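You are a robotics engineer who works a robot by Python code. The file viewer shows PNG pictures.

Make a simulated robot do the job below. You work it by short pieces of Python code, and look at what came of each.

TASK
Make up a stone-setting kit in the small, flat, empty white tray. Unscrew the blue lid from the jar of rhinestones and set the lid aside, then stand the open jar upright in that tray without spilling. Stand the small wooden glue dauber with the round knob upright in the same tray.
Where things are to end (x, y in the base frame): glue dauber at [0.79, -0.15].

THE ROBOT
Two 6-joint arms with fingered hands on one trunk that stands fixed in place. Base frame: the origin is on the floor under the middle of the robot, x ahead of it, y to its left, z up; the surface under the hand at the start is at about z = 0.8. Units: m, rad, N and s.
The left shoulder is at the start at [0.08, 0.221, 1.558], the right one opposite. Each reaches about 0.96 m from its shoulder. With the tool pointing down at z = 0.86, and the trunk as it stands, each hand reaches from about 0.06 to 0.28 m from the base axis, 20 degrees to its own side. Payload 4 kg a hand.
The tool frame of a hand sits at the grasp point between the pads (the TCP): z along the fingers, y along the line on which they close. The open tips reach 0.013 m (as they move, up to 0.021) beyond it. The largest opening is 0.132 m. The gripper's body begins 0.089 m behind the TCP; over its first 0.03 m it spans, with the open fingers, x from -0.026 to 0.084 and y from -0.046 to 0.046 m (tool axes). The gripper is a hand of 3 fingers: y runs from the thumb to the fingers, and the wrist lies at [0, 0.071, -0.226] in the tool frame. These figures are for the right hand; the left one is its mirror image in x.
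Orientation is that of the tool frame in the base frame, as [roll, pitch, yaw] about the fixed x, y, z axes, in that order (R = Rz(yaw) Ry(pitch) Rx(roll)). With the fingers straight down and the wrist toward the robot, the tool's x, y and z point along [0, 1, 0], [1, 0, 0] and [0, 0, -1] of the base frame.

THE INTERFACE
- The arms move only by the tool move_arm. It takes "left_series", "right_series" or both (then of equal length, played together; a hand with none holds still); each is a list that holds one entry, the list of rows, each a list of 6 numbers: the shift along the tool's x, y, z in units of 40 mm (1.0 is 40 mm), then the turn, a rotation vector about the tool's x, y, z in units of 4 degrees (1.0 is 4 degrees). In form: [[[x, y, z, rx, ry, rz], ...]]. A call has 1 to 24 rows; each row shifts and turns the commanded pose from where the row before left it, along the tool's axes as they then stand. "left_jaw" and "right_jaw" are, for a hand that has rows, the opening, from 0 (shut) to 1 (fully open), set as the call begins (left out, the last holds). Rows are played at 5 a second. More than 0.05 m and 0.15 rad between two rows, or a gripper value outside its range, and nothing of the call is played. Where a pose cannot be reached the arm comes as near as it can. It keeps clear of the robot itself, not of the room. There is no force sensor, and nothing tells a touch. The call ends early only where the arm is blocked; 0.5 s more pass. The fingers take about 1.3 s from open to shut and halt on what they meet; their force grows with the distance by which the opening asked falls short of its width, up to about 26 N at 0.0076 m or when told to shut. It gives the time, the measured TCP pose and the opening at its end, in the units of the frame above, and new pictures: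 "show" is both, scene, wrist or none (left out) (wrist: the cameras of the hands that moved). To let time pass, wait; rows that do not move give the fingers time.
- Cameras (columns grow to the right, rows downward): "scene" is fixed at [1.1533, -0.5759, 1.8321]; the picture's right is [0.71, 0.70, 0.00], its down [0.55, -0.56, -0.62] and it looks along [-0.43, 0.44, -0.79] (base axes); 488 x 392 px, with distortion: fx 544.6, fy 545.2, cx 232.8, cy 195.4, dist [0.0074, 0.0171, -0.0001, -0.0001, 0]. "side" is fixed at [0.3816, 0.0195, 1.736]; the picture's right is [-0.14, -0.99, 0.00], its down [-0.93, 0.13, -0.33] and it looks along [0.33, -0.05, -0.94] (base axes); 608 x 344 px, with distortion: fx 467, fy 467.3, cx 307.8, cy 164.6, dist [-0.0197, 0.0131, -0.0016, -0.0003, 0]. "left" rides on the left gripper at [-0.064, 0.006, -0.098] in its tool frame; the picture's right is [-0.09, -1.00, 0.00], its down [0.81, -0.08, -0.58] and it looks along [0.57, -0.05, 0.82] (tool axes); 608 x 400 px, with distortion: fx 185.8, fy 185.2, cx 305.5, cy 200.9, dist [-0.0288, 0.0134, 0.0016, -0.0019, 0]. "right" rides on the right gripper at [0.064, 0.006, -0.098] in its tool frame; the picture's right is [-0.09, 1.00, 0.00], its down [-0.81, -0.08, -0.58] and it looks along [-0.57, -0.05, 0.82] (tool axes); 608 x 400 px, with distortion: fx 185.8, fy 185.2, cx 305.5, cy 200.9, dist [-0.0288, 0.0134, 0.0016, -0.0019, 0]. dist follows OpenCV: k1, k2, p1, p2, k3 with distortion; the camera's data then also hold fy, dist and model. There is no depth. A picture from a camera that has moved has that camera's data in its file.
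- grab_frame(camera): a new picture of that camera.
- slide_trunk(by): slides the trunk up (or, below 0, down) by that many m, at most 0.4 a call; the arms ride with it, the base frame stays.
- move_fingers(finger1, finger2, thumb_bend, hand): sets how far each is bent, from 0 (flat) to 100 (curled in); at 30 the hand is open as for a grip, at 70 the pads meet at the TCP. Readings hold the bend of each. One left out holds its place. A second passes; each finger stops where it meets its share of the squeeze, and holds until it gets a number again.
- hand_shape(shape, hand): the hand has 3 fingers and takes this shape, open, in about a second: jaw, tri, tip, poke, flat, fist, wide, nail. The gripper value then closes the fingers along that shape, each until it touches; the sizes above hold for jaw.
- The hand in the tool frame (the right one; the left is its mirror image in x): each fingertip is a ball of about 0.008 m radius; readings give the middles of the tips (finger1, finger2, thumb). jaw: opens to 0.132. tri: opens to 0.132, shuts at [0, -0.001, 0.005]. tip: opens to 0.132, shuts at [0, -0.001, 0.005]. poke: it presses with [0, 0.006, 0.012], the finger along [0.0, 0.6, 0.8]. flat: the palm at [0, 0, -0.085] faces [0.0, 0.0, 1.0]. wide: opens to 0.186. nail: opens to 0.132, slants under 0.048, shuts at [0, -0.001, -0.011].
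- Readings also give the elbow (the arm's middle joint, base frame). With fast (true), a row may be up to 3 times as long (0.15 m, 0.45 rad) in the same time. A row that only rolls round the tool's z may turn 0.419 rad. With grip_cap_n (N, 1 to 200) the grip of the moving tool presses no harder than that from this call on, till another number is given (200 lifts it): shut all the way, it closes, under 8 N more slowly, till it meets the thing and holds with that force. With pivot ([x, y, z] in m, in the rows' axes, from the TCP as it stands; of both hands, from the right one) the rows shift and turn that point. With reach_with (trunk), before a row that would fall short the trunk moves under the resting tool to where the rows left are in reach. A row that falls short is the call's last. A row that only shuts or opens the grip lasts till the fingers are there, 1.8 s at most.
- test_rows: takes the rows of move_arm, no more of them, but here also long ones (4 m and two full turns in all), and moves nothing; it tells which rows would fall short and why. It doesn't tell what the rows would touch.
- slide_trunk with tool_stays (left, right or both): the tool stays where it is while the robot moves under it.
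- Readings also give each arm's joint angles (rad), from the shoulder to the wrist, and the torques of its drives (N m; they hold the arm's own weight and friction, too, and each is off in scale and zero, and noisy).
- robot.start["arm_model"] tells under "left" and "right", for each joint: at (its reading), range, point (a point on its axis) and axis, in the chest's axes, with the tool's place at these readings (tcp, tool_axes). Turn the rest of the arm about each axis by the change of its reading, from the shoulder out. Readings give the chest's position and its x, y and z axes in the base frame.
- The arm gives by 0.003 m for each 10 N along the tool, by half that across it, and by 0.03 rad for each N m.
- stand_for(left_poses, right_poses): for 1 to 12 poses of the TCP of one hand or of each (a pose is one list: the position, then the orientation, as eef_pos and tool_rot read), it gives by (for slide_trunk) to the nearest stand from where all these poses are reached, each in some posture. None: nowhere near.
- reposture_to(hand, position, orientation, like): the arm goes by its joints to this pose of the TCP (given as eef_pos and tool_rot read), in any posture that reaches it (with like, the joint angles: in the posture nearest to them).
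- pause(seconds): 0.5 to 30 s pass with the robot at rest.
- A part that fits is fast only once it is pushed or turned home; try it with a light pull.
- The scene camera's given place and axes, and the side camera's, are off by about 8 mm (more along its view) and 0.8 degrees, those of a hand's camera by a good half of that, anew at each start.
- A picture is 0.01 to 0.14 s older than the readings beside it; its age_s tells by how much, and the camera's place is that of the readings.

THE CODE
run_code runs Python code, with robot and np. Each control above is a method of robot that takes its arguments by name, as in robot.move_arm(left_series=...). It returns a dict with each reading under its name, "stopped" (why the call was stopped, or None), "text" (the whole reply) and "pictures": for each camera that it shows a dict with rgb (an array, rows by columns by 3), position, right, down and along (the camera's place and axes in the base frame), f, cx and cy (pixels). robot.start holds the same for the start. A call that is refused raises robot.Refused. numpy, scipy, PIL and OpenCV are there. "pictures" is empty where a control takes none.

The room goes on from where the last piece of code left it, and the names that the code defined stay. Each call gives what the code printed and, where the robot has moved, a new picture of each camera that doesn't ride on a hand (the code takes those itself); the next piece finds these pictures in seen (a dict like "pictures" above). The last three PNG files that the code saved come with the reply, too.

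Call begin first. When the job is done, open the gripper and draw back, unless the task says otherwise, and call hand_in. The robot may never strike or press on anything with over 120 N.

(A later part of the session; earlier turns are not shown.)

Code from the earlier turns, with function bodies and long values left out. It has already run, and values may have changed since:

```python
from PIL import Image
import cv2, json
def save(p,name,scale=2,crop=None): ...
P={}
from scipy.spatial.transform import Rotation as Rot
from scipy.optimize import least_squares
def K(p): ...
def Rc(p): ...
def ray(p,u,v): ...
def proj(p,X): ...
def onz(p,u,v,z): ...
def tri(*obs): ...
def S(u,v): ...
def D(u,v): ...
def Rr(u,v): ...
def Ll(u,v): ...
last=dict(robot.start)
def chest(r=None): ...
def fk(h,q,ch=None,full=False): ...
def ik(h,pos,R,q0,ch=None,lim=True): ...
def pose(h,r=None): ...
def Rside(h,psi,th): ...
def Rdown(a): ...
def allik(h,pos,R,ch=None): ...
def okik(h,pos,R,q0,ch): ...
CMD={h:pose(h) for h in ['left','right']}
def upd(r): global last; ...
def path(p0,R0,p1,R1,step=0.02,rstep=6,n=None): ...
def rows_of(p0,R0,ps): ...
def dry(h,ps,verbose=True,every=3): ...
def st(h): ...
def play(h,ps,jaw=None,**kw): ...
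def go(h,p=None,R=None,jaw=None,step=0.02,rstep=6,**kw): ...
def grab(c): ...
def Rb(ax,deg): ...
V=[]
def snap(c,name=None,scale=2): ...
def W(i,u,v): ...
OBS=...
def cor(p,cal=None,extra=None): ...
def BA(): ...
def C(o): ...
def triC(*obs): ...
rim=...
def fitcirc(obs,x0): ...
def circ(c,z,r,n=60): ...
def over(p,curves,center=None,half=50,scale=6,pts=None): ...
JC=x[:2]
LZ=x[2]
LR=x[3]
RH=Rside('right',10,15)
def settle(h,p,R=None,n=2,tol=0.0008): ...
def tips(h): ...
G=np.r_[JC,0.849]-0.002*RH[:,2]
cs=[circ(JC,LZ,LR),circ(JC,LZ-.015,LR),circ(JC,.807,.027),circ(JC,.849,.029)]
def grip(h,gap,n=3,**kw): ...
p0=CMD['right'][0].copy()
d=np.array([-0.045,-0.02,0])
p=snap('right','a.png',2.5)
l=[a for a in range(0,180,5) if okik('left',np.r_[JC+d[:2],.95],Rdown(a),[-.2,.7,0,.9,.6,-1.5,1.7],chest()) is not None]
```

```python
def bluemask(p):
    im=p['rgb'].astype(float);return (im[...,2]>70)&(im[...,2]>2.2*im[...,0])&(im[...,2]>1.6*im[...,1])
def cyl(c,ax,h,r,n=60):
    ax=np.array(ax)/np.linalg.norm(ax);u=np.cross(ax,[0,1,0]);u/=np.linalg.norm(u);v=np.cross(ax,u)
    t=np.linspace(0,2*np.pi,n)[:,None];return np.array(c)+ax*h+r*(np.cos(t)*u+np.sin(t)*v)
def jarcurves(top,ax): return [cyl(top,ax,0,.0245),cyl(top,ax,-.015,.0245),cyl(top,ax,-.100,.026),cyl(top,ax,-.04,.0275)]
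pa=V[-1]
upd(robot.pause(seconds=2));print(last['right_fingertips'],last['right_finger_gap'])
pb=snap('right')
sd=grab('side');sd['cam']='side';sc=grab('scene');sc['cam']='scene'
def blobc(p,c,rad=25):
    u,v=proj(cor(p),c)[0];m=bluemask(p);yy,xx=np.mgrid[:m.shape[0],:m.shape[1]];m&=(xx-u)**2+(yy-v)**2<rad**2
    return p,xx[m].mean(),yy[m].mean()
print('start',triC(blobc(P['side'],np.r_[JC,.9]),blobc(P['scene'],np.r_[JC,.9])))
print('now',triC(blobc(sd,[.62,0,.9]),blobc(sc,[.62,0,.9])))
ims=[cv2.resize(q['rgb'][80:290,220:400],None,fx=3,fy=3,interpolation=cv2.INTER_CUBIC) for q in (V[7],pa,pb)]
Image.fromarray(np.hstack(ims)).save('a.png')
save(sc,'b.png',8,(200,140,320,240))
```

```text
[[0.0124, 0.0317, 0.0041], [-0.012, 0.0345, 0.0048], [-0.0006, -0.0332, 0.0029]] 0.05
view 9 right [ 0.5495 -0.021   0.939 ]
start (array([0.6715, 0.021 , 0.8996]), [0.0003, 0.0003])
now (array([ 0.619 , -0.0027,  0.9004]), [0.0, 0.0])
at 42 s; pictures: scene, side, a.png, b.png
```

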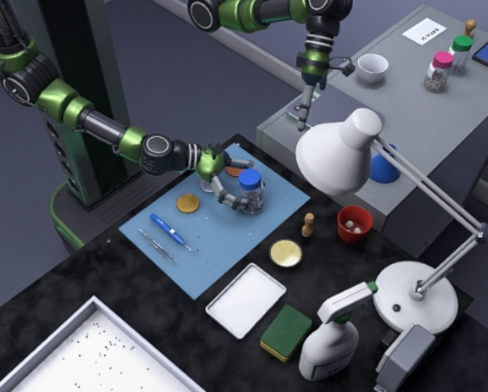

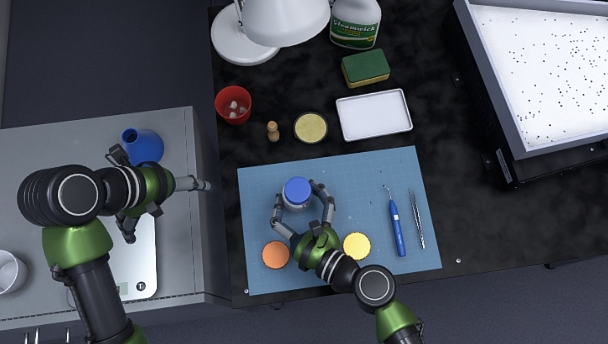

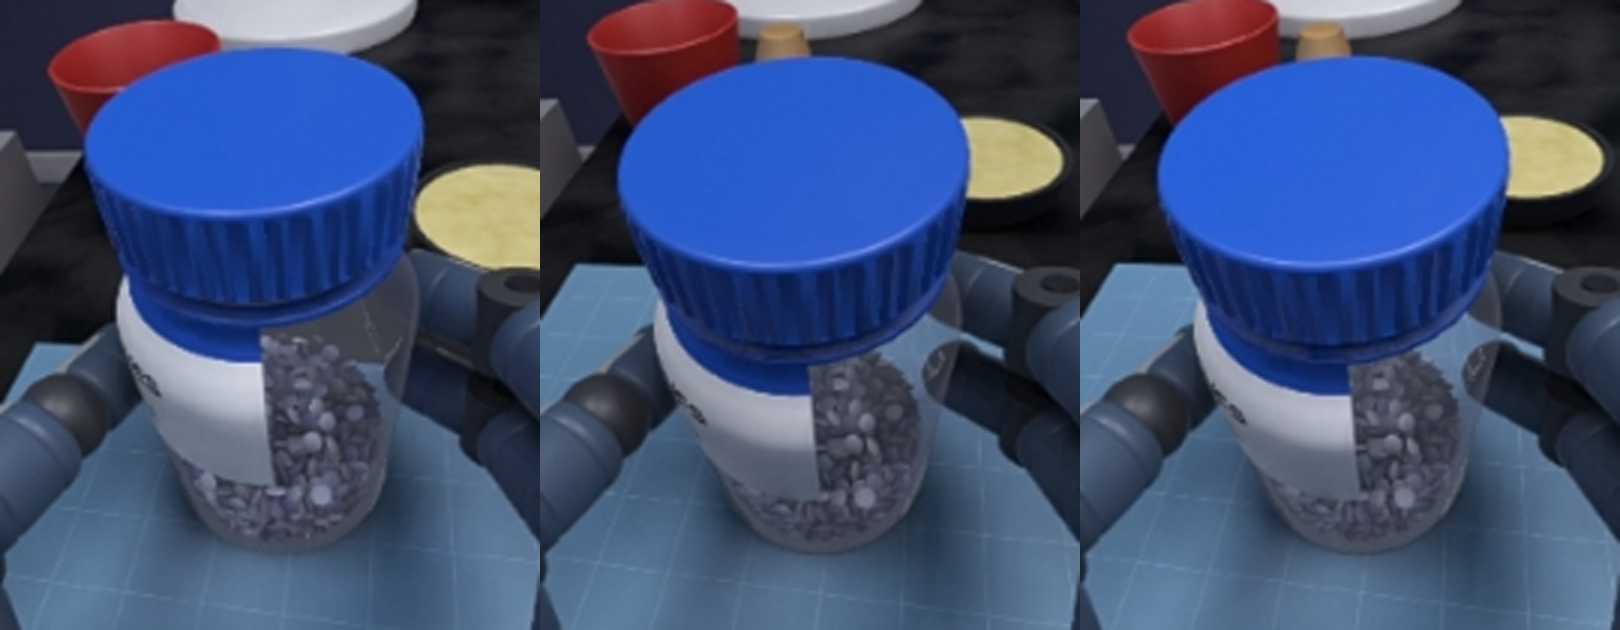

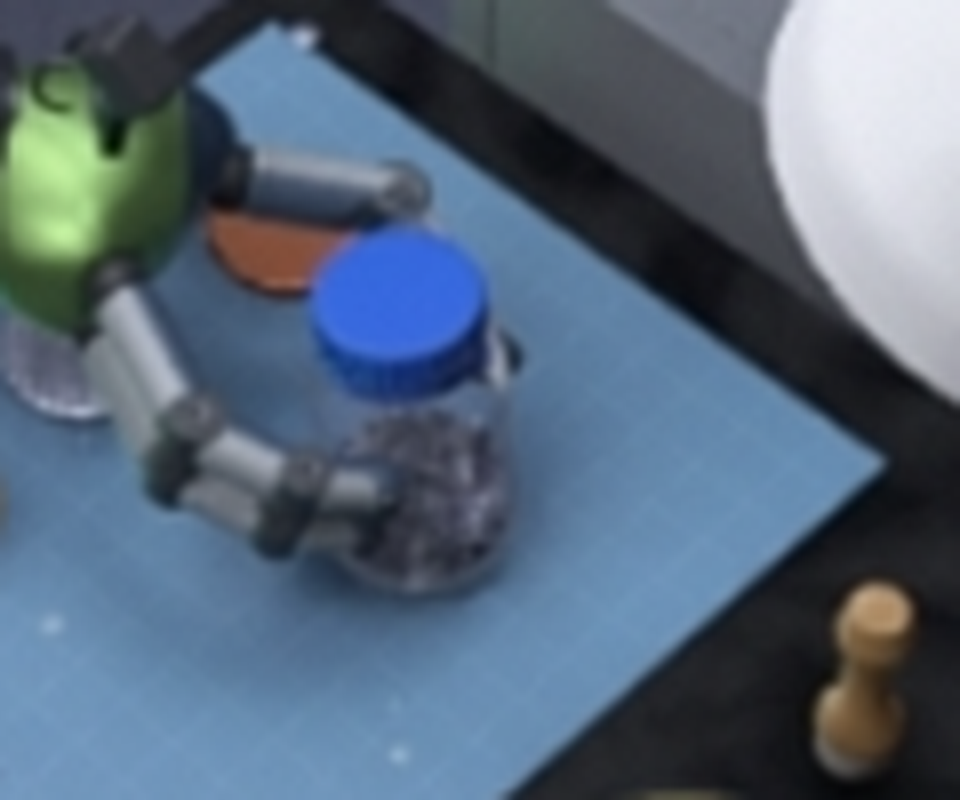

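```python
go('right',CMD['right'][0]+[0,0,-0.0015],step=0.002)
grip('right',0.050,n=3)
grip('right',0.056,n=3)
grip('right',0.075,n=4)
def fixed():
    a=grab('side');a['cam']='side';b=grab('scene');b['cam']='scene';return a,b
sd,sc=fixed()
X=triC(blobc(sd,[.62,0,.9]),blobc(sc,[.62,0,.9]));print('now',X)
JC=X[0][:2]+np.array([0.6717-0.6715,0.0203-0.021])
p=snap('right')
cs=jarcurves(np.r_[JC,0.907],[0,0,1])
Image.fromarray(over(p,cs+[[t] for t in tips('right')],None,scale=2.5)).save('a.png');print(JC)
```

```text
right pos [ 0.6242 -0.0001  0.851 ] err mm [-0.6 -0.5  2.4] rot err deg [-0.22 -0.22  0.14] gap 0.05 q [-0.31 -0.02  0.    1.4   1.51 -0.57  0.11] chest z 1.3896
right pos [ 0.6248 -0.0006  0.8494] err mm [-0.  -1.   0.8] rot err deg [-0.23 -0.16  0.14] gap 0.0511 q [-0.32 -0.02  0.    1.4   1.51 -0.57  0.11] chest z 1.3896
  tips [[0.0119, 0.0326, 0.0048], [-0.0108, 0.0353, 0.0049], [-0.0006, -0.0342, 0.0036]] [55.0, 54.0, 55.0]
right pos [ 0.6243 -0.0012  0.8486] err mm [-0.5 -1.6  0. ] rot err deg [-0.23 -0.16  0.14] gap 0.0556 q [-0.31 -0.02  0.    1.39  1.51 -0.57  0.11] chest z 1.3896
  tips [[0.0119, 0.0357, 0.0063], [-0.0127, 0.0355, 0.0055], [0.0002, -0.037, 0.0044]] [53.0, 53.0, 53.0]
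right pos [ 0.6244 -0.0012  0.8489] err mm [-0.4 -1.6  0.3] rot err deg [-0.23 -0.16  0.14] gap 0.0739 q [-0.31 -0.02  0.    1.39  1.51 -0.57  0.11] chest z 1.3896
  tips [[0.0119, 0.0448, 0.0055], [-0.0118, 0.0451, 0.0051], [0.0002, -0.0458, 0.004]] [47.0, 48.0, 48.0]
now (array([ 0.6267, -0.0002,  0.8987]), [0.0, 0.0])
view 10 right [ 0.5488 -0.0214  0.9371]
[ 0.6269 -0.0009]
at 46 s; pictures: scene, side, a.png
```

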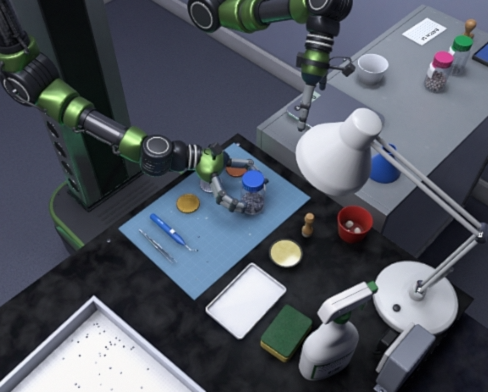

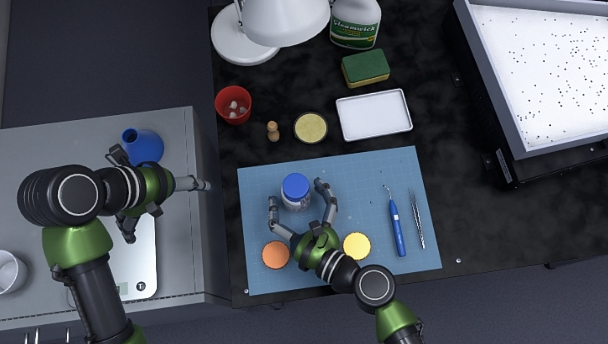

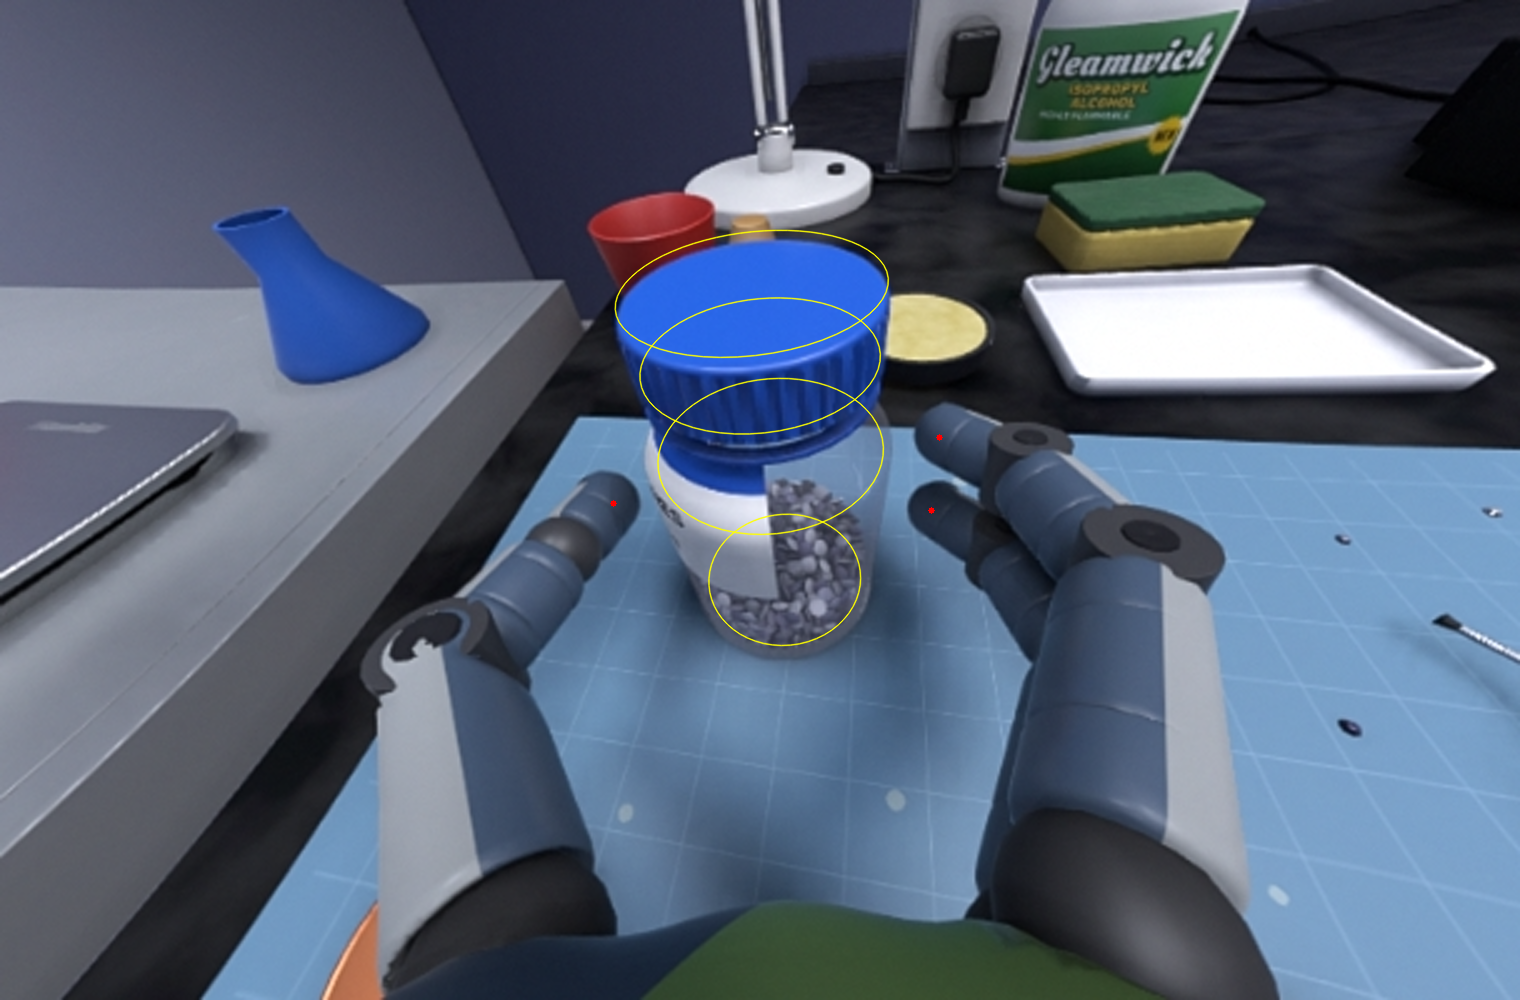

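```python
add={5:dict(mFL=(634,451),mFR=(1383,482),s1=(1332,530),s2=(1231,551),s3=(1215,684),pB=(902,741),pC=(711,754),sw=(839,218),b1=(1495,316),cab2=(602,323)),
8:dict(mFL=(580,420),s1=(1484,516),s2=(1337,543),s3=(1342,729),pB=(894,801),pC=(628,814),sw=(836,172),cab2=(565,283)),
10:dict(mFL=(579,416),s1=(1492,512),s2=(1343,539),s3=(1350,727),pB=(895,799),pC=(626,812),sw=(836,168),cab2=(564,280)),
6:dict(sw=(859,184),cab2=(561,309))}
for i,dd in add.items():
    for n,(u,v) in dd.items():OBS[n].append(W(i,u,v))
PTS=BA()
rim2=rim+[W(6,617,322),W(6,780,237),W(6,680,253),W(6,891,290),W(6,745,368),W(5,695,338),W(5,831,325),W(5,770,298),W(5,757,368)]
x,e=fitcirc(rim2,[.672,.02,.91,.025]);print(x,e);LZ=x[2];LR=x[3]
rim3=[W(10,618,320),W(10,780,240),W(10,680,255),W(10,889,293),W(10,745,369),W(10,850,343),W(10,660,357)]
s=least_squares(lambda c:[np.linalg.norm(onz(*C(o),LZ)[:2]-c)-LR for o in rim3],JC);print(s.x,s.fun*1000)
print(triC(blobc(P['side'],np.r_[.672,.02,.9]),blobc(P['scene'],np.r_[.672,.02,.9])),triC(blobc(sd,[.62,0,.9]),blobc(sc,[.62,0,.9])))
```

```text
scene rms 4.43 max 16.63 [ 0. -0. -0. -0.  0. -0.]
side rms 5.85 max 28.9 [ 0.  0.  0.  0. -0. -0.]
left rms 0.5 max 1.18 [-0.2 -0.1 -0.2 -1.1  0.6  0.4]
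right rms 0.41 max 1.19 [-1.4  0.   0.7  0.2 -0.9 -8.6]
left rms 7.33 max 27.87 [ 0.   0.   0.1 -0.2  0.  -1.8]
left rms 8.57 max 41.0 [ 0.2 -0.7  0.  -1.1 -3.2  4.3]
right rms 13.54 max 60.46 [ 1.9  0.3 -0.1 -0.6 -1.4 -0.9]
right rms 21.08 max 84.26 [ 1.4  0.  -0.5 -1.   2.6  2.3]
right rms 21.39 max 85.52 [ 1.3 -0.4  0.3 -0.2  2.2  2.2]
left rms 0.25 max 0.41 [-0.   0.8  0.   3.9  2.4 -0.7]
right rms 7.13 max 37.27 [-1.9  0.1  0.   5.1 -1.5 -3.2]
right rms 2.37 max 9.33 [-2.5  0.  -0.5 -0.4  1.4  2.4]
right rms 0.08 max 0.13 [ 0.1 -0.1  0.  -0.5 -0.5 -0. ]
scene [  2.6  -1.1  -9.7  -1.2  12.7 -10.2] [5.2 4.2 3.7 3.3 4.  3.2]
side [ 4.   5.7  1.3  1.4 -5.2 -1.1] [5.6 5.9 2.5 6.1 5.7 3. ]
left [ 3.2 -0.3  0.1 -6.4  7.4  2.9] [1.  1.1 0.9 2.7 2.6 2.7]
right [  4.3   1.7  -5.7 -18.5  17.8   0.1] [1.5 1.2 1.  4.3 2.8 2.8]
mFL [0.7107 0.1141 0.803 ] [0.8 0.9 1.2]
mNL [0.4502 0.1146 0.8034] [0.9 0.9 1.3]
mNR [ 0.4496 -0.2643  0.8035] [1.5 1.3 1.3]
mFR [ 0.7094 -0.2649  0.8033] [1.1 1.2 1.2]
scL [0.4604 0.1204 0.8024] [0.9 0.9 1.4]
scR [ 0.4593 -0.3003  0.8017] [1.5 1.3 1.5]
s1 [ 0.6779 -0.2287  0.8036] [1.  1.1 1.3]
s2 [ 0.6618 -0.1834  0.8041] [1.  1.  1.2]
s3 [ 0.5998 -0.1506  0.8061] [1.  0.9 1.4]
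pA [ 0.6792 -0.0642  0.8032] [0.9 0.9 1.3]
pB [ 0.576  -0.0943  0.8005] [0.9 1.9 1.8]
pC [0.5544 0.0233 0.8033] [0.8 1.5 1.4]
pD [0.5539 0.0315 0.8032] [0.8 0.8 1.3]
sw [1.0265 0.0035 0.8263] [1.5 1.4 1.7]
b1 [ 0.8497 -0.3909  0.8076] [1.8 2.4 2. ]
b2 [ 0.6522 -0.4064  0.808 ] [1.4 2.  1.8]
knob [0.7715 0.0295 0.8691] [0.8 0.9 1.2]
cab1 [0.4522 0.202  0.8013] [1.2 1.1 1.7]
cab2 [0.8713 0.1997 0.8031] [1.5 1.3 1.6]
[0.6722 0.0187 0.9035 0.0252] [ 1.7  0.1 -1.2 -2.9  0.3 -2.3  2.3 -0.4 -2.   0.4 -1.   0.2 -0.7  3.2 -0.5  3.3  3.5 -0.9 -2.8  3.1 -3.9  0.4 -1.3  3.3  1.1 -2.2  0.5 -1.9  0.4]
[ 0.6248 -0.007 ] [-1.2417 -1.9765  0.1345 -1.4286 -0.1856  0.0719 -1.2205]
(array([0.6723, 0.0216, 0.897 ]), [0.0001, 0.0001]) (array([0.6271, 0.0003, 0.8961]), [0.0004, 0.0004])
at 46 s; pictures: none, as the robot has not moved
```

```python
def isnew(o): return any(o[0] is V[i] for i in (5,8,10))
nB=[o for o in OBS['pB'] if isnew(o)];nC=[o for o in OBS['pC'] if isnew(o)]
OBS['pB']=[o for o in OBS['pB'] if not isnew(o)];OBS['pC']=[o for o in OBS['pC'] if not isnew(o)]+nB;OBS['pD']+=nC
PTS=BA()
x,e=fitcirc(rim2,[.672,.02,.91,.025]);print(x,e);LZ=x[2];LR=x[3]
s=least_squares(lambda c:[np.linalg.norm(onz(*C(o),LZ)[:2]-c)-LR for o in rim3],JC);print(s.x,s.fun*1000)
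print(triC(blobc(P['side'],np.r_[.672,.02,.9]),blobc(P['scene'],np.r_[.672,.02,.9])),triC(blobc(sd,[.62,0,.9]),blobc(sc,[.62,0,.9])))
```

```text
scene rms 0.28 max 0.79 [ 0. -0. -0. -0.  0. -0.]
side rms 0.24 max 0.59 [ 0.  0.  0.  0. -0.  0.]
left rms 0.27 max 0.62 [-0.2  0.1  0.   0.2  0.8 -0.2]
right rms 0.29 max 0.88 [ 0.3 -0.   0.3 -0.7  0.4 -1.3]
left rms 0.15 max 0.35 [ 0.   0.2  0.1  0.3  0.8 -1. ]
left rms 0.19 max 0.77 [ 0.2 -0.5 -0.2 -2.4 -2.9  4.6]
right rms 0.22 max 0.46 [ 1.   0.1  0.  -0.7 -0.8 -0.5]
right rms 0.09 max 0.23 [-0.4 -0.1 -0.5 -0.8  1.   0.1]
right rms 0.12 max 0.29 [-0.4 -0.5  0.3 -0.   0.9 -0. ]
left rms 0.2 max 0.36 [ 0.   0.1  0.1  0.6  0.5 -0.4]
right rms 0.26 max 0.91 [-0.2  0.6  0.   2.7 -0.6  1.9]
right rms 0.32 max 1.02 [-0.  -0.1 -0.4 -0.2  0.2  0.1]
right rms 0.12 max 0.22 [ 0.1  0.   0.1  0.4 -0.8 -0.1]
scene [ 1.2 -1.4 -5.7 -0.5 12.1 -8. ] [4.9 4.  3.  3.1 3.8 2.4]
side [ 6.1  3.   5.   4.3 -3.2  1.9] [5.7 5.3 2.1 5.5 5.9 2.2]
left [ 3.4 -0.   1.2 -6.9  4.9  4.6] [0.8 0.9 0.8 2.5 2.2 2. ]
right [-1.7 -1.6 -6.2 -5.6  5.2 -1.9] [0.7 0.8 0.9 2.9 1.6 1.8]
mFL [0.71   0.1137 0.8038] [0.6 0.5 1. ]
mNL [0.4505 0.1133 0.804 ] [0.7 0.6 1.1]
mNR [ 0.4512 -0.2643  0.804 ] [0.9 1.1 1.1]
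mFR [ 0.7095 -0.2647  0.8039] [0.7 0.8 1. ]
scL [0.4605 0.1191 0.8025] [0.7 0.6 1.3]
scR [ 0.4607 -0.3004  0.8018] [0.9 1.2 1.4]
s1 [ 0.6779 -0.2283  0.8042] [0.6 0.7 1.1]
s2 [ 0.6621 -0.1825  0.8042] [0.6 0.7 1.1]
s3 [ 0.6    -0.1503  0.8043] [0.6 0.7 1.1]
pA [ 0.6789 -0.0643  0.8039] [0.6 0.6 1.1]
pB [ 0.5752 -0.1021  0.804 ] [0.6 0.6 1.1]
pC [ 0.5672 -0.0374  0.804 ] [0.5 0.6 1.1]
pD [0.5543 0.0306 0.8039] [0.6 0.6 1.1]
sw [1.0246 0.0045 0.8238] [1.3 0.8 1.4]
b1 [ 0.8507 -0.3923  0.8088] [1.5 1.9 1.7]
b2 [ 0.6518 -0.4094  0.8094] [0.9 1.5 1.5]
knob [0.7707 0.0295 0.8694] [0.7 0.6 1. ]
cab1 [0.4521 0.2004 0.8009] [1.  0.7 1.4]
cab2 [0.8703 0.2    0.8012] [1.2 0.9 1.4]
[0.6721 0.0203 0.9053 0.0246] [-0.5  0.7 -1.6 -0.4 -1.5 -0.   0.9  0.1 -1.2  0.2 -0.1  0.1 -1.6  2.  -1.1  1.8  1.7  0.2  0.5  1.2 -0.9  0.9  1.3  0.6 -0.7  0.3 -1.  -3.1  1.1]
[ 0.6255 -0.0021] [-0.7134 -1.7021  0.0535 -0.8525 -0.394  -0.0239 -1.0228]
(array([0.6719, 0.0208, 0.897 ]), [0.0003, 0.0003]) (array([ 0.627 , -0.0006,  0.8962]), [0.0001, 0.0001])
at 46 s; pictures: none, as the robot has not moved
```

```python
JC=np.array([0.6262,-0.0012]);LZ=0.905
RH=Rside('right',10,9)
G=np.r_[JC,0.844]-0.0045*RH[:,2]
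go('right',G,RH,step=0.005,rstep=2)
settle('right',G,RH)
grip('right',0.062);grip('right',0.0)
print(tips('right'))
p=snap('right')
cs=jarcurves(np.r_[JC,LZ],[0,0,1])
Image.fromarray(over(p,cs+[[t] for t in tips('right')],None,scale=2.5)).save('a.png')
go('left',[JC[0],0.10,0.97],Rdown(90),jaw=0.08/0.132)
ps=path(*CMD['left'],np.r_[JC,0.95],Rdown(75))
print(robot.test_rows(left_series=[rows_of(*CMD['left'],ps)])['text'])
ps+=path(*ps[-1],np.r_[JC,0.902],Rdown(55),n=3);ps+=path(*ps[-1],np.r_[JC,0.902],Rdown(145),rstep=8)
print(len(ps),robot.test_rows(left_series=[rows_of(*CMD['left'],ps)])['text'])
```

```text
right pos [ 0.6198 -0.003   0.8455] err mm [-2.  -1.   0.8] rot err deg [-0.02 -0.31 -0.  ] gap 0.0739 q [-0.32 -0.02  0.    1.3   1.8  -0.57 -0.25] chest z 1.3896
right pos [ 0.6236 -0.0006  0.8442] err mm [-0.2  0.3  0.3] rot err deg [-0.41 -0.23  0.08] gap 0.0739 q [-0.32 -0.01  0.    1.3   1.79 -0.57 -0.24] chest z 1.3896
right pos [ 0.6221 -0.0024  0.8443] err mm [ 0.  -0.1 -0.1] rot err deg [-0.05 -0.07  0.05] gap 0.0739 q [-0.32 -0.01  0.    1.3   1.8  -0.57 -0.24] chest z 1.3896
right pos [ 0.6223 -0.0029  0.8445] err mm [ 0.2 -0.6  0.1] rot err deg [ 0.04 -0.12  0.1 ] gap 0.0622 q [-0.32 -0.01  0.    1.3   1.8  -0.58 -0.24] chest z 1.3896
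  tips [[0.0121, 0.0392, 0.0047], [-0.0116, 0.0391, 0.0056], [-0.0002, -0.0407, 0.004]] [51.0, 51.0, 51.0]
right pos [ 0.6223 -0.0027  0.8445] err mm [ 0.2 -0.4  0.1] rot err deg [ 0.04 -0.12  0.1 ] gap 0.0511 q [-0.32 -0.01  0.    1.3   1.8  -0.58 -0.24] chest z 1.3896
  tips [[0.0131, 0.0338, 0.0051], [-0.0122, 0.0336, 0.0049], [-0.0004, -0.0328, 0.0039]] [54.0, 55.0, 54.0]
[[ 0.6352 -0.0348  0.8564]
 [ 0.631  -0.0352  0.8314]
 [ 0.6203  0.0303  0.8438]]
view 11 right [ 0.5388 -0.0248  0.9249]
left pos [0.6246 0.1017 0.9706] err mm [-1.6  1.7  0.6] rot err deg [0.26 0.   0.03] gap 0.0791 q [-0.09  0.52  0.    1.51  0.73 -1.86  1.94] chest z 1.3896
every row is in reach
left fingertips at the last pose, as now bent (base frame): [[0.648, 0.042, 0.946], [0.625, 0.049, 0.946], [0.612, -0.048, 0.946]]
21 every row is in reach
left fingertips at the last pose, as now bent (base frame): [[0.592, 0.037, 0.898], [0.578, 0.017, 0.898], [0.664, -0.029, 0.899]]
at 54 s; pictures: scene, side, a.png
```

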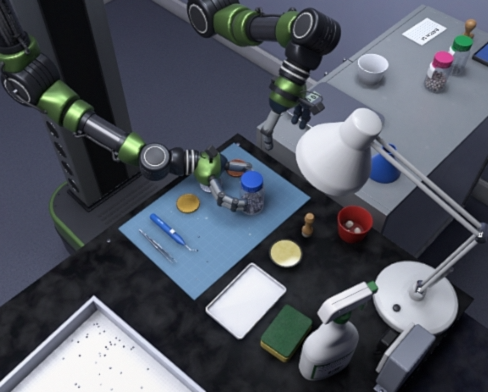

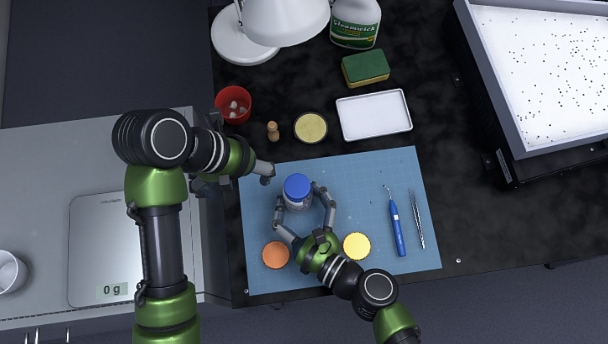

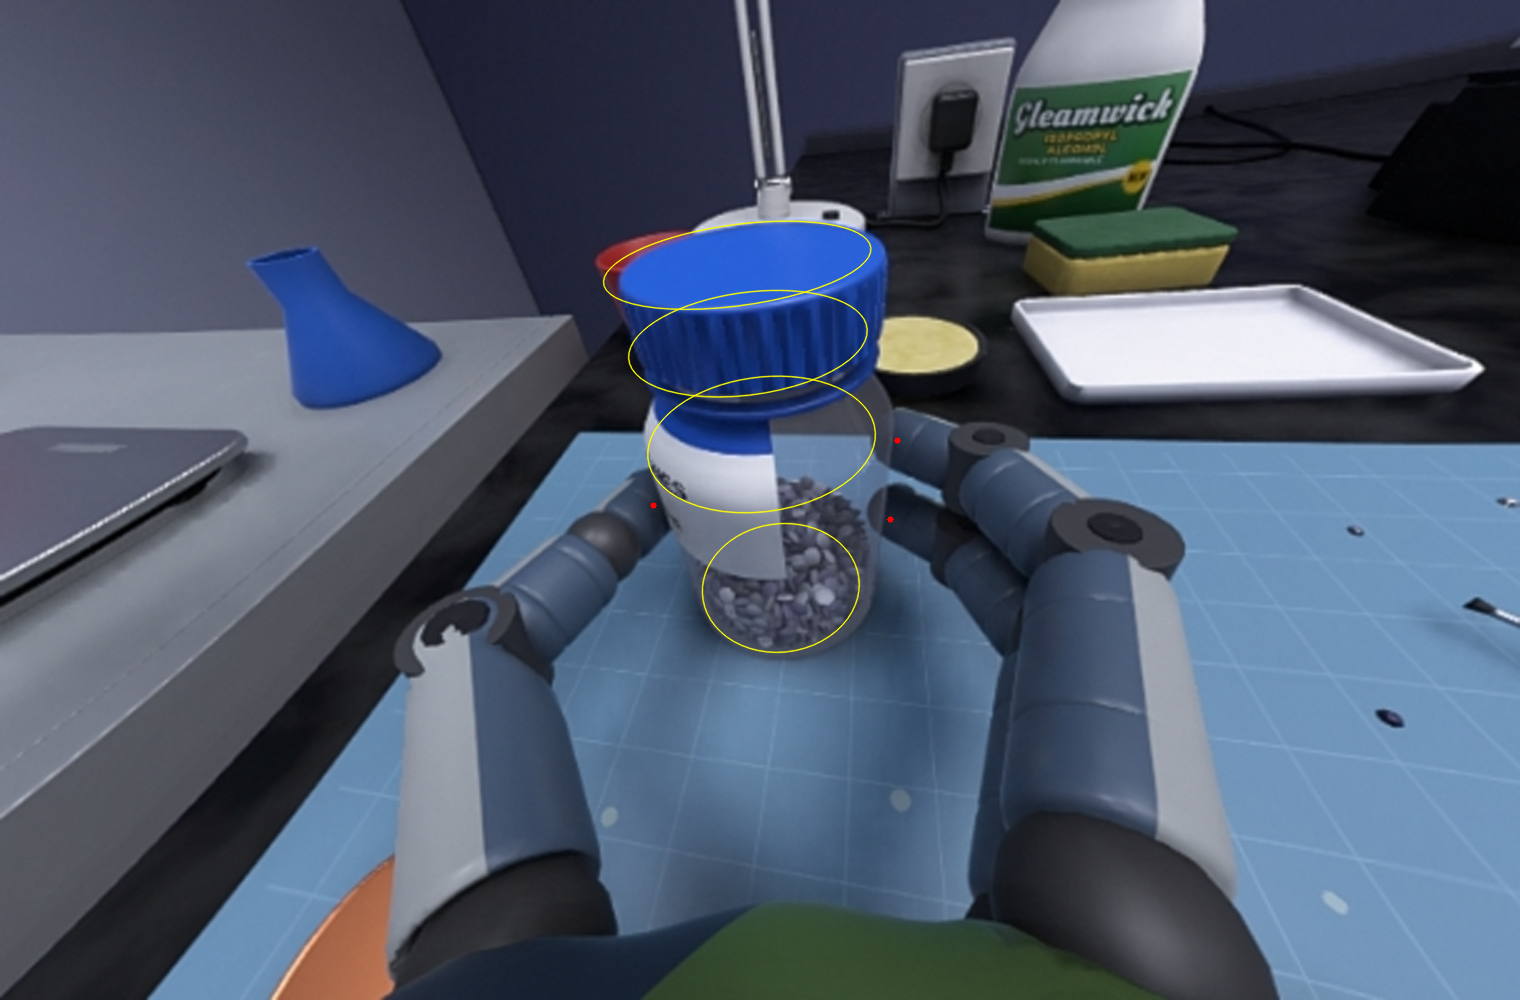

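```python
JC=np.array([0.6267,-0.004])
go('left',np.r_[JC,0.94],Rdown(75),step=0.015)
pl=snap('left');pr=snap('right');sd,sc=fixed()
print(triC(blobc(sd,[.62,0,.9]),blobc(sc,[.62,0,.9])))
cs=jarcurves(np.r_[JC,LZ],[0,0,1])
Image.fromarray(over(pl,cs[:2]+[[t] for t in tips('left')],None,scale=2.5)).save('a.png')
Image.fromarray(over(pr,cs[:2]+[[t] for t in tips('left')],None,scale=2.5)).save('b.png')
```

```text
left pos [ 0.6247 -0.0022  0.94  ] err mm [-2.   1.8  0. ] rot err deg [0.24 0.11 0.13] gap 0.0791 q [-0.27  0.6   0.    1.27  0.72 -1.8   1.78] chest z 1.3902
view 12 left [ 0.6895 -0.0136  1.0365]
view 13 right [ 0.5384 -0.025   0.9239]
(array([ 0.6227, -0.0032,  0.8926]), [0.0017, 0.0017])
at 56 s; pictures: scene, side, a.png, b.png
```

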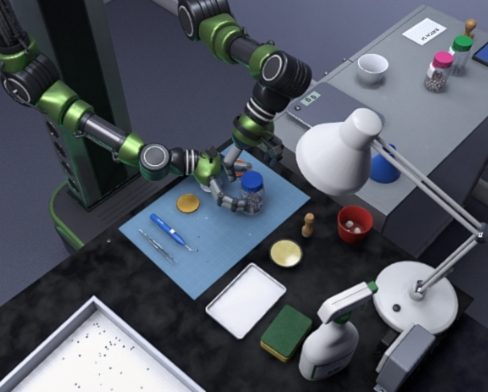

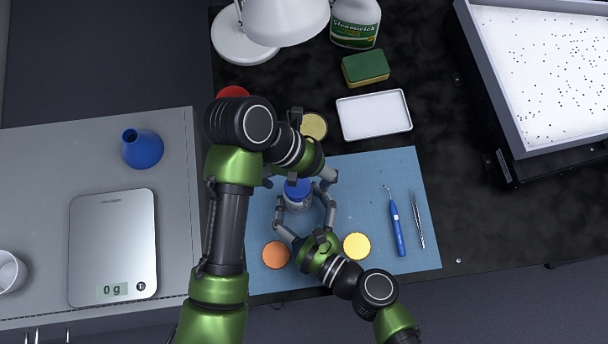

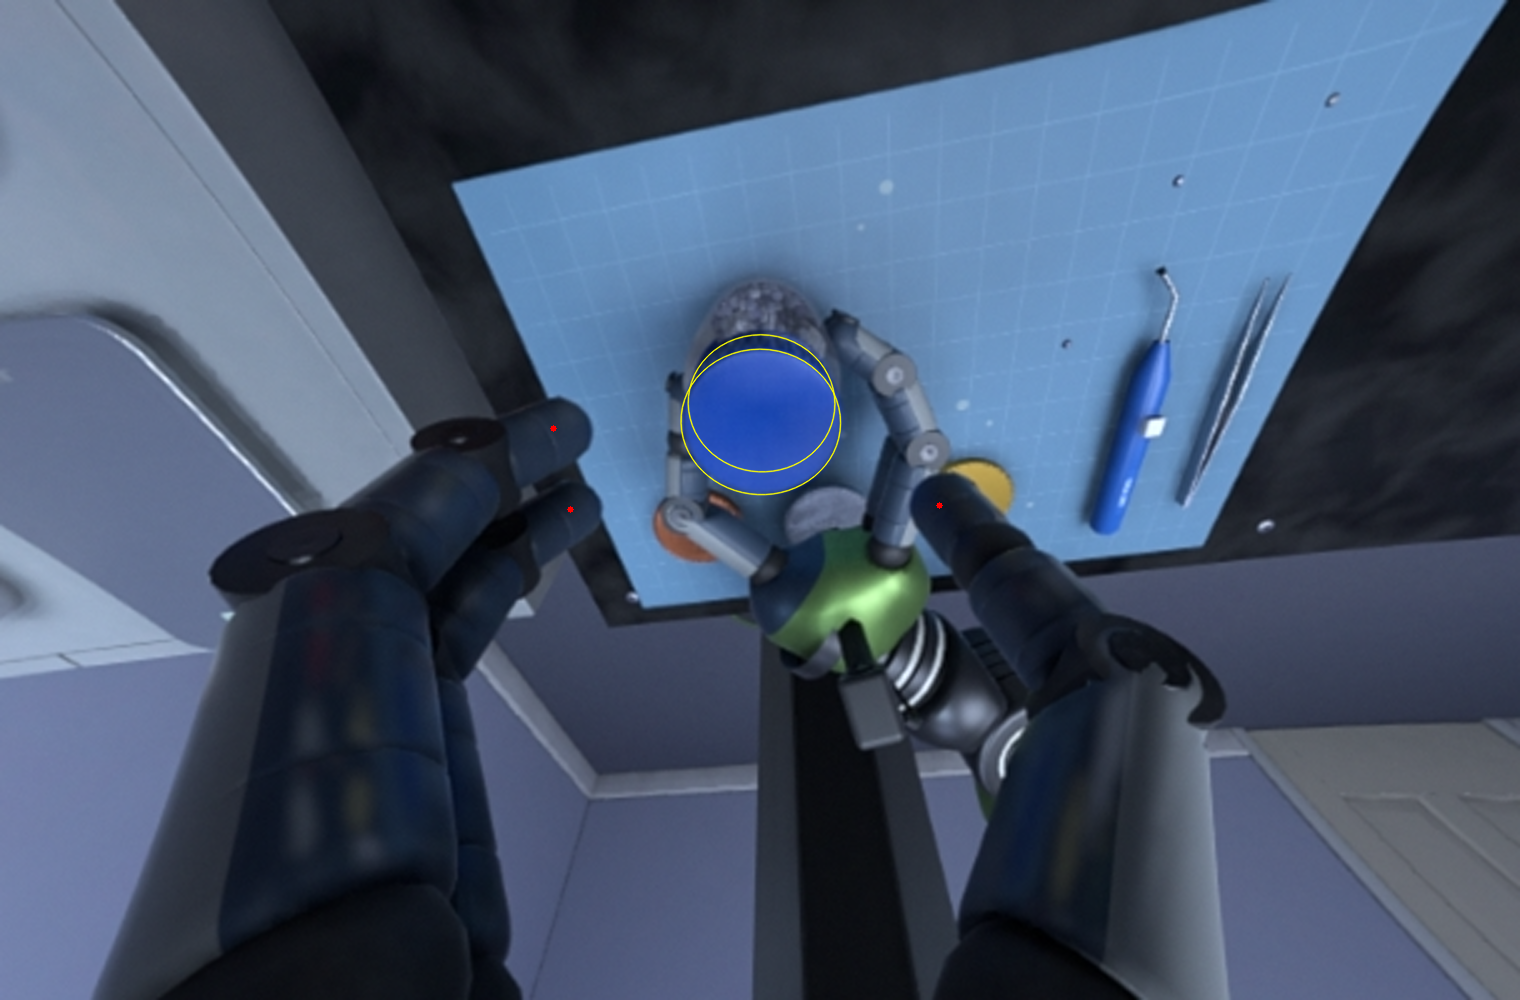

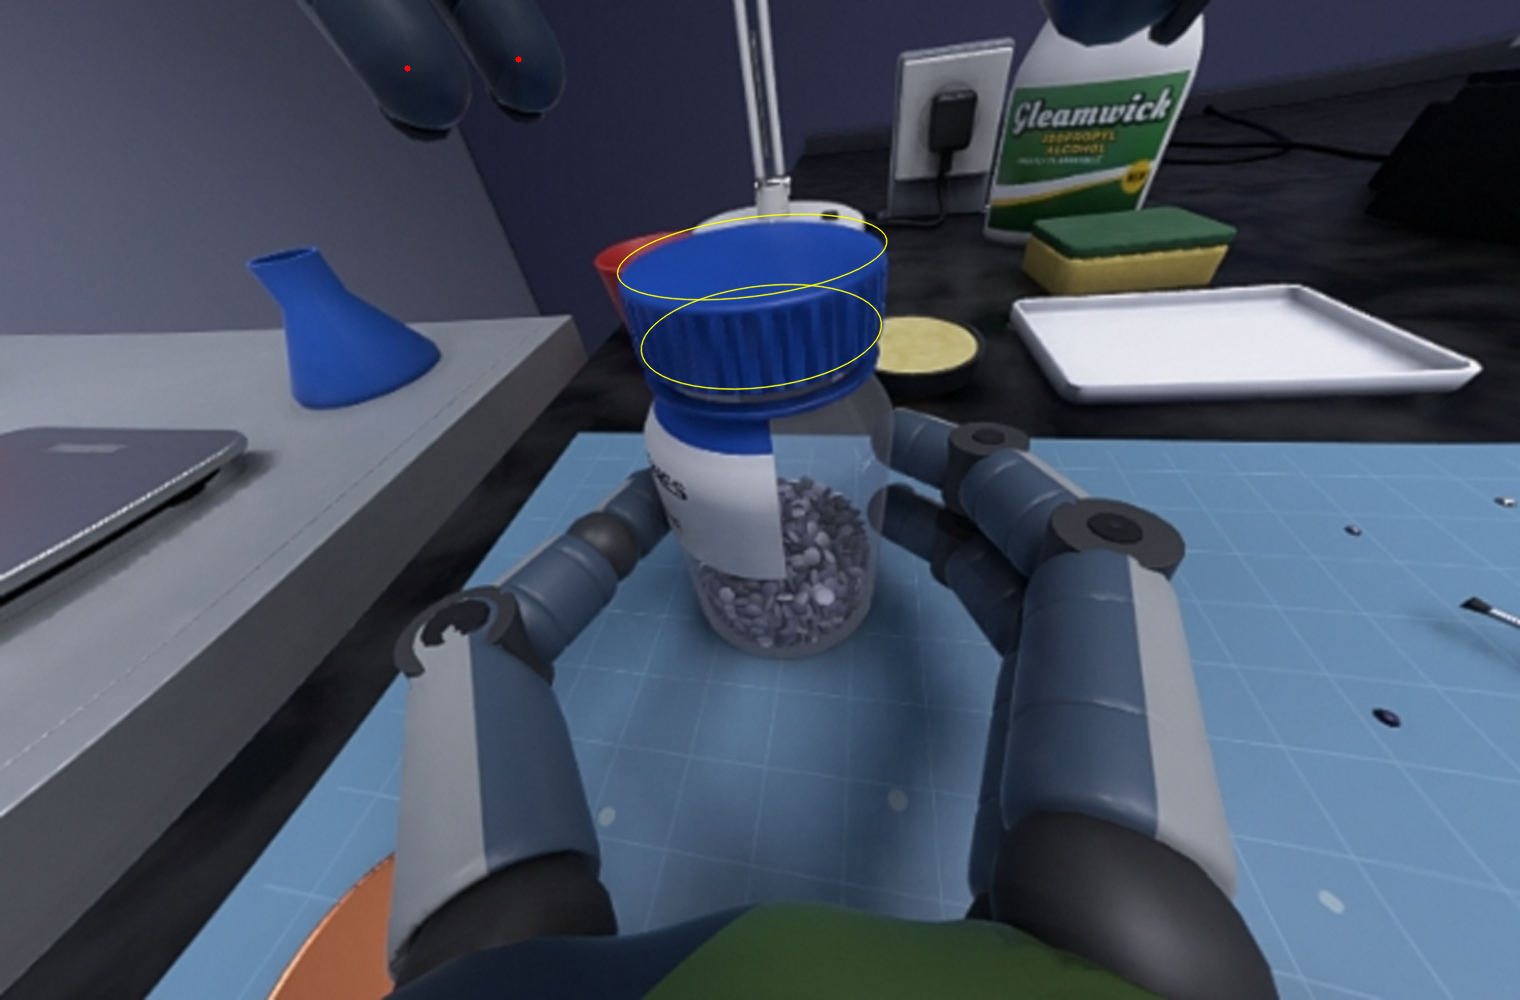

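```python
def lidpose(a,z,c=None):
    R=Rdown(a);c=JC if c is None else c
    return np.r_[c,z]-0.001*R[:,1],R
go('left',*lidpose(58,0.915),step=0.008,rstep=4)
go('left',*lidpose(58,0.9012),step=0.005)
settle('left',*lidpose(58,0.9012))
grip('left',0.058)
print(tips('left'))
pr=snap('right');pl=snap('left')
def two(pr,pl,name='a.png'):
    a=cv2.resize(pr['rgb'][20:290,170:440],None,fx=3,fy=3,interpolation=cv2.INTER_CUBIC)
    b=cv2.resize(pl['rgb'][60:330,170:440],None,fx=3,fy=3,interpolation=cv2.INTER_CUBIC)
    Image.fromarray(np.hstack([a,b])).save(name)
two(pr,pl,'a.png')
grip('left',0.0);st('right')
print(tips('left'))
pr=snap('right');pl=snap('left');two(pr,pl,'b.png')
```

```text
left pos [ 0.6234 -0.0029  0.9147] err mm [-2.8  1.9 -0.3] rot err deg [ 0.12  0.13 -0.12] gap 0.0791 q [-0.28  0.65  0.    1.1   0.71 -1.9   1.48] chest z 1.3902
left pos [ 0.6248 -0.0036  0.9013] err mm [-1.4  1.2  0.1] rot err deg [ 0.06  0.16 -0.06] gap 0.0791 q [-0.28  0.65  0.    1.07  0.7  -1.87  1.45] chest z 1.3902
left pos [ 0.6259 -0.0047  0.9015] err mm [-1.6  1.4  0.4] rot err deg [ 0.12  0.33 -0.12] gap 0.0791 q [-0.28  0.66  0.    1.06  0.7  -1.86  1.45] chest z 1.3902
left pos [ 0.6258 -0.0047  0.9014] err mm [-1.7  1.4  0.3] rot err deg [ 0.12  0.33 -0.12] gap 0.0581 q [-0.28  0.66  0.    1.06  0.7  -1.86  1.45] chest z 1.3902
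  tips [[-0.0121, 0.0369, 0.0046], [0.0123, 0.0376, 0.0051], [-0.0002, -0.0384, 0.005]] [52.0, 52.0, 53.0]
[[ 0.6556  0.0202  0.8967]
 [ 0.6353  0.0337  0.8963]
 [ 0.6056 -0.0373  0.8964]]
view 14 right [ 0.5383 -0.0251  0.9238]
view 15 left [ 0.6841 -0.0337  0.9979]
left pos [ 0.6263 -0.0041  0.9004] err mm [-1.2  2.  -0.7] rot err deg [ 0.27  0.1  -0.07] gap 0.0406 q [-0.28  0.66  0.    1.06  0.7  -1.86  1.45] chest z 1.3902
  tips [[-0.0122, 0.0282, 0.0053], [0.0119, 0.0283, 0.0047], [0.0004, -0.028, 0.0032]] [58.0, 57.0, 58.0]
right pos [ 0.6224 -0.0034  0.8463] err mm [ 0.3 -1.1  1.9] rot err deg [-0.08 -0.08  0.05] gap 0.0511 q [-0.32 -0.02  0.    1.3   1.8  -0.57 -0.24] chest z 1.3902
[[ 0.6516  0.0134  0.8952]
 [ 0.6312  0.0262  0.8958]
 [ 0.6111 -0.0276  0.8971]]
view 16 right [ 0.5389 -0.0249  0.9239]
view 17 left [ 0.684  -0.0353  0.998 ]
at 62 s; pictures: scene, side, a.png, b.png
```

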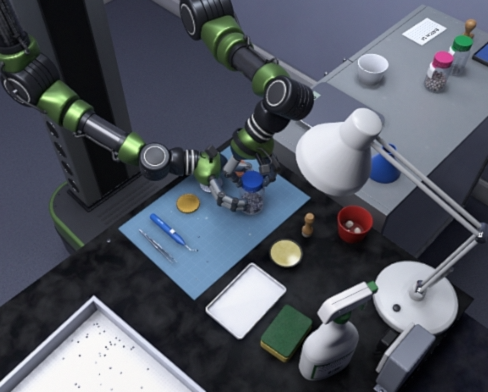

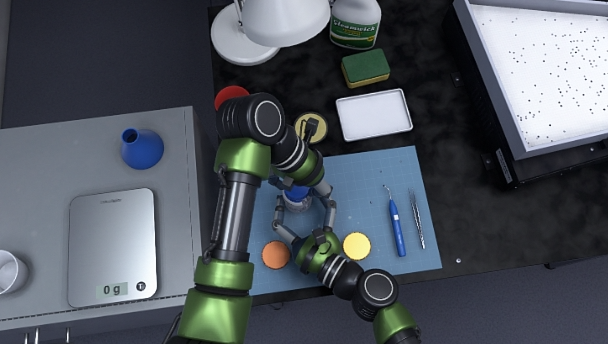

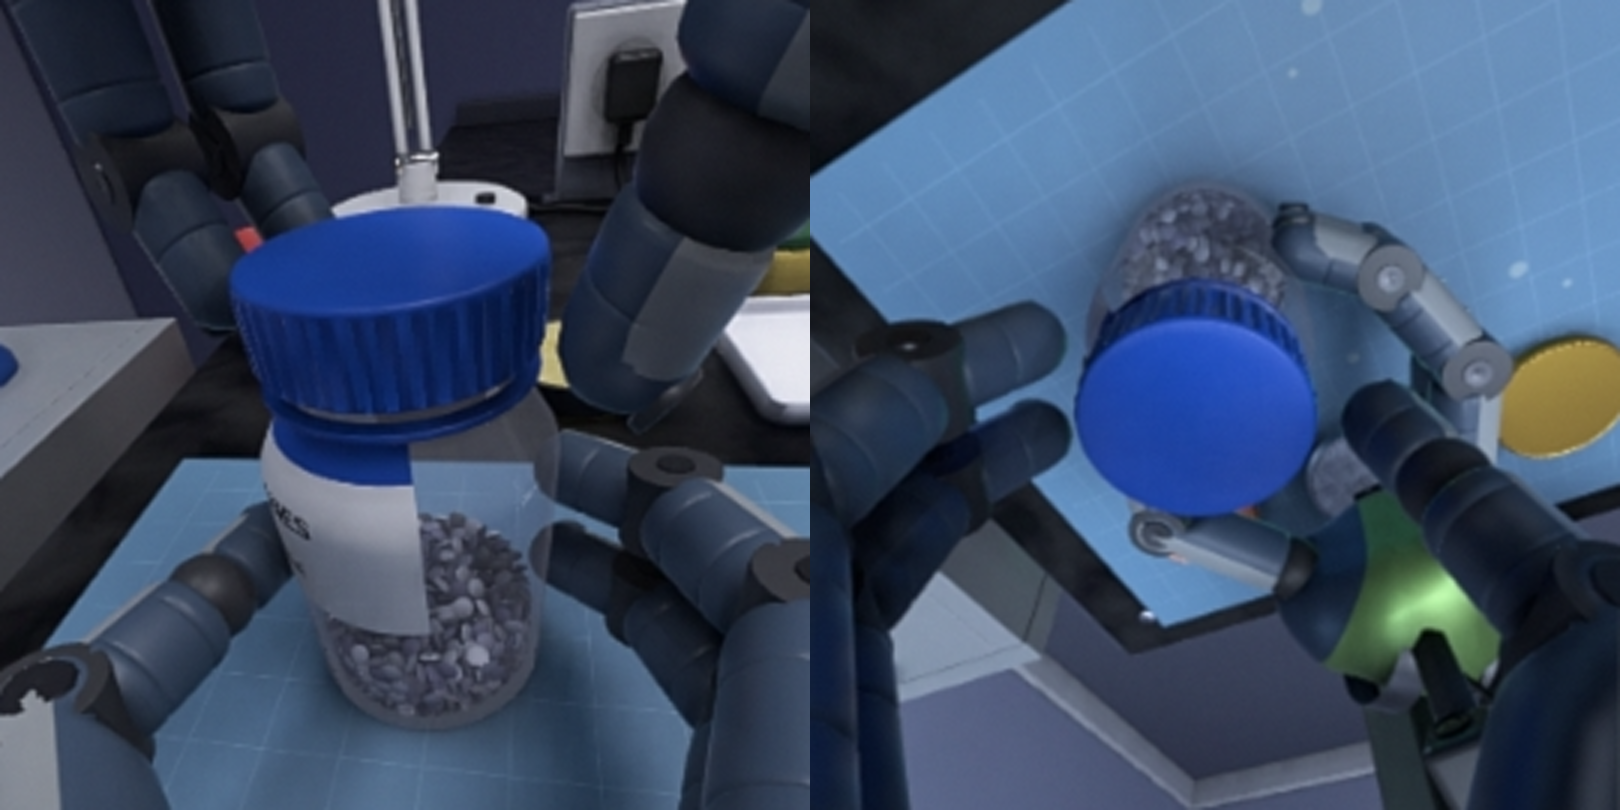

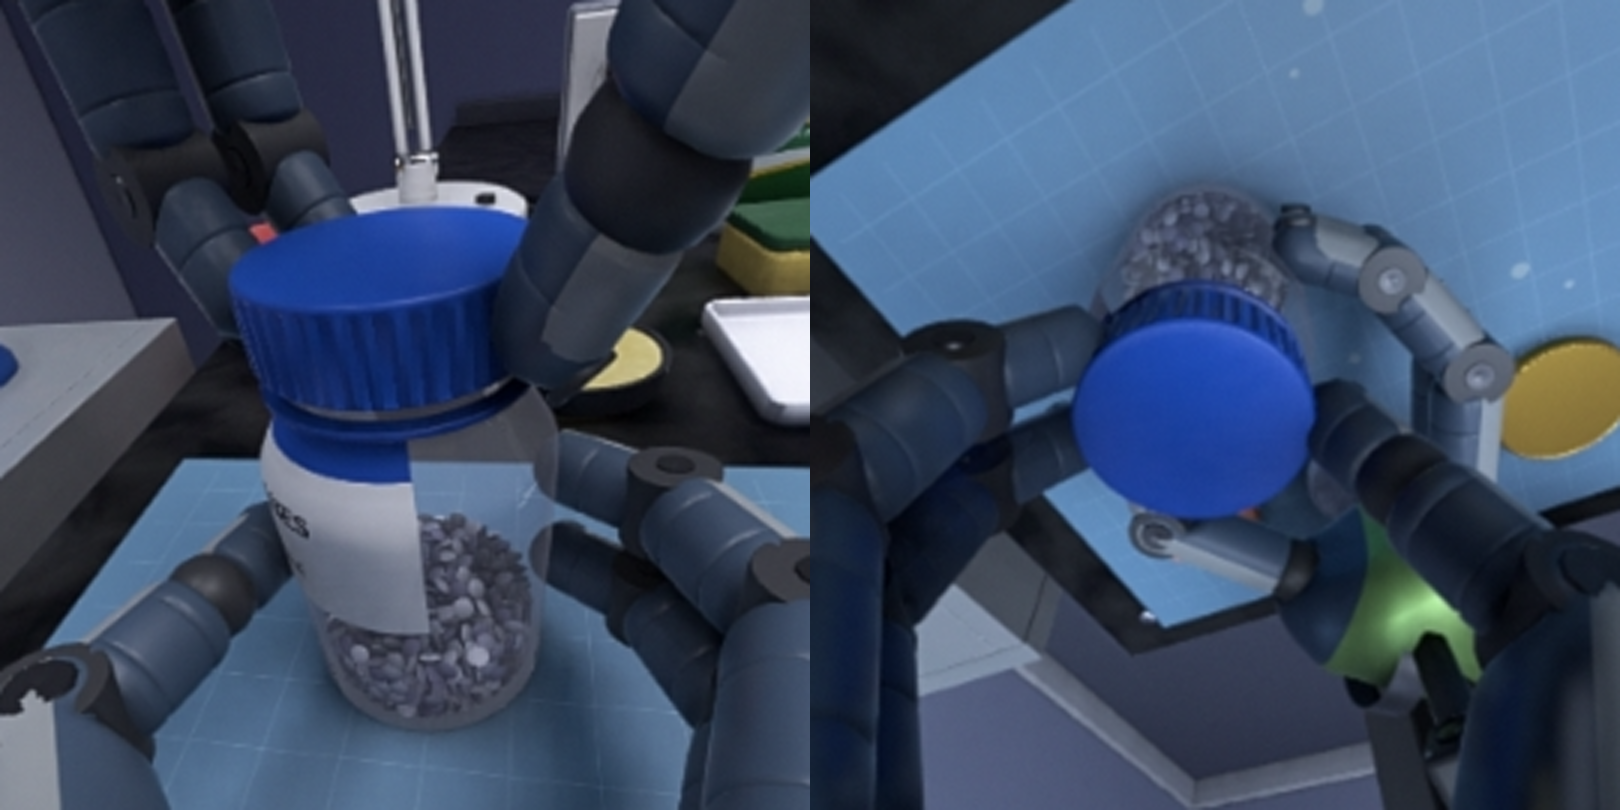

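```python
def lidcmd(a,z):
    p,R=lidpose(a,z);return p+np.array([0.0015,-0.0015*(140-a)/82,0]),R
JC=np.array([0.6268,-0.0035])
def turn(a0,a1,z0,z1,stp=4):
    n=int(np.ceil(abs(a1-a0)/stp))
    return play('left',[lidcmd(a0+(a1-a0)*i/n,z0+(z1-z0)*i/n) for i in range(1,n+1)])
print(CMD['left'][0],lidcmd(58,.9012)[0])
turn(58,98,.9012,.9015)
st('right');print(last['left_fingertips'],last['right_fingertips'],last['left_joint torques'])
pr=snap('right');pl=snap('left');two(pr,pl,'a.png')
```

```text
[ 0.6275 -0.0061  0.9011] [ 0.6278 -0.0058  0.9012]
left pos [ 0.6278 -0.0027  0.9011] err mm [-0.6  2.6 -0.4] rot err deg [ 0.19  0.14 -0.12] gap 0.0406 q [-0.28  0.51  0.    1.31  0.62 -1.51  2.05] chest z 1.3902
right pos [ 0.6226 -0.0031  0.8464] err mm [ 0.5 -0.8  2. ] rot err deg [-0.18 -0.09  0.12] gap 0.0508 q [-0.32 -0.01  0.    1.3   1.8  -0.58 -0.24] chest z 1.3902
[[-0.0122, 0.0282, 0.0053], [0.0119, 0.0283, 0.0047], [0.0004, -0.028, 0.0032]] [[0.0119, 0.0338, 0.0058], [-0.0123, 0.0325, 0.0051], [-0.0003, -0.0331, 0.0029]] [-0.07, 18.99, -1.56, 8.17, 0.41, 0.22, -0.09]
view 18 right [ 0.539  -0.0247  0.9239]
view 19 left [0.6909 0.01   0.9976]
at 65 s; pictures: scene, side, a.png
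```

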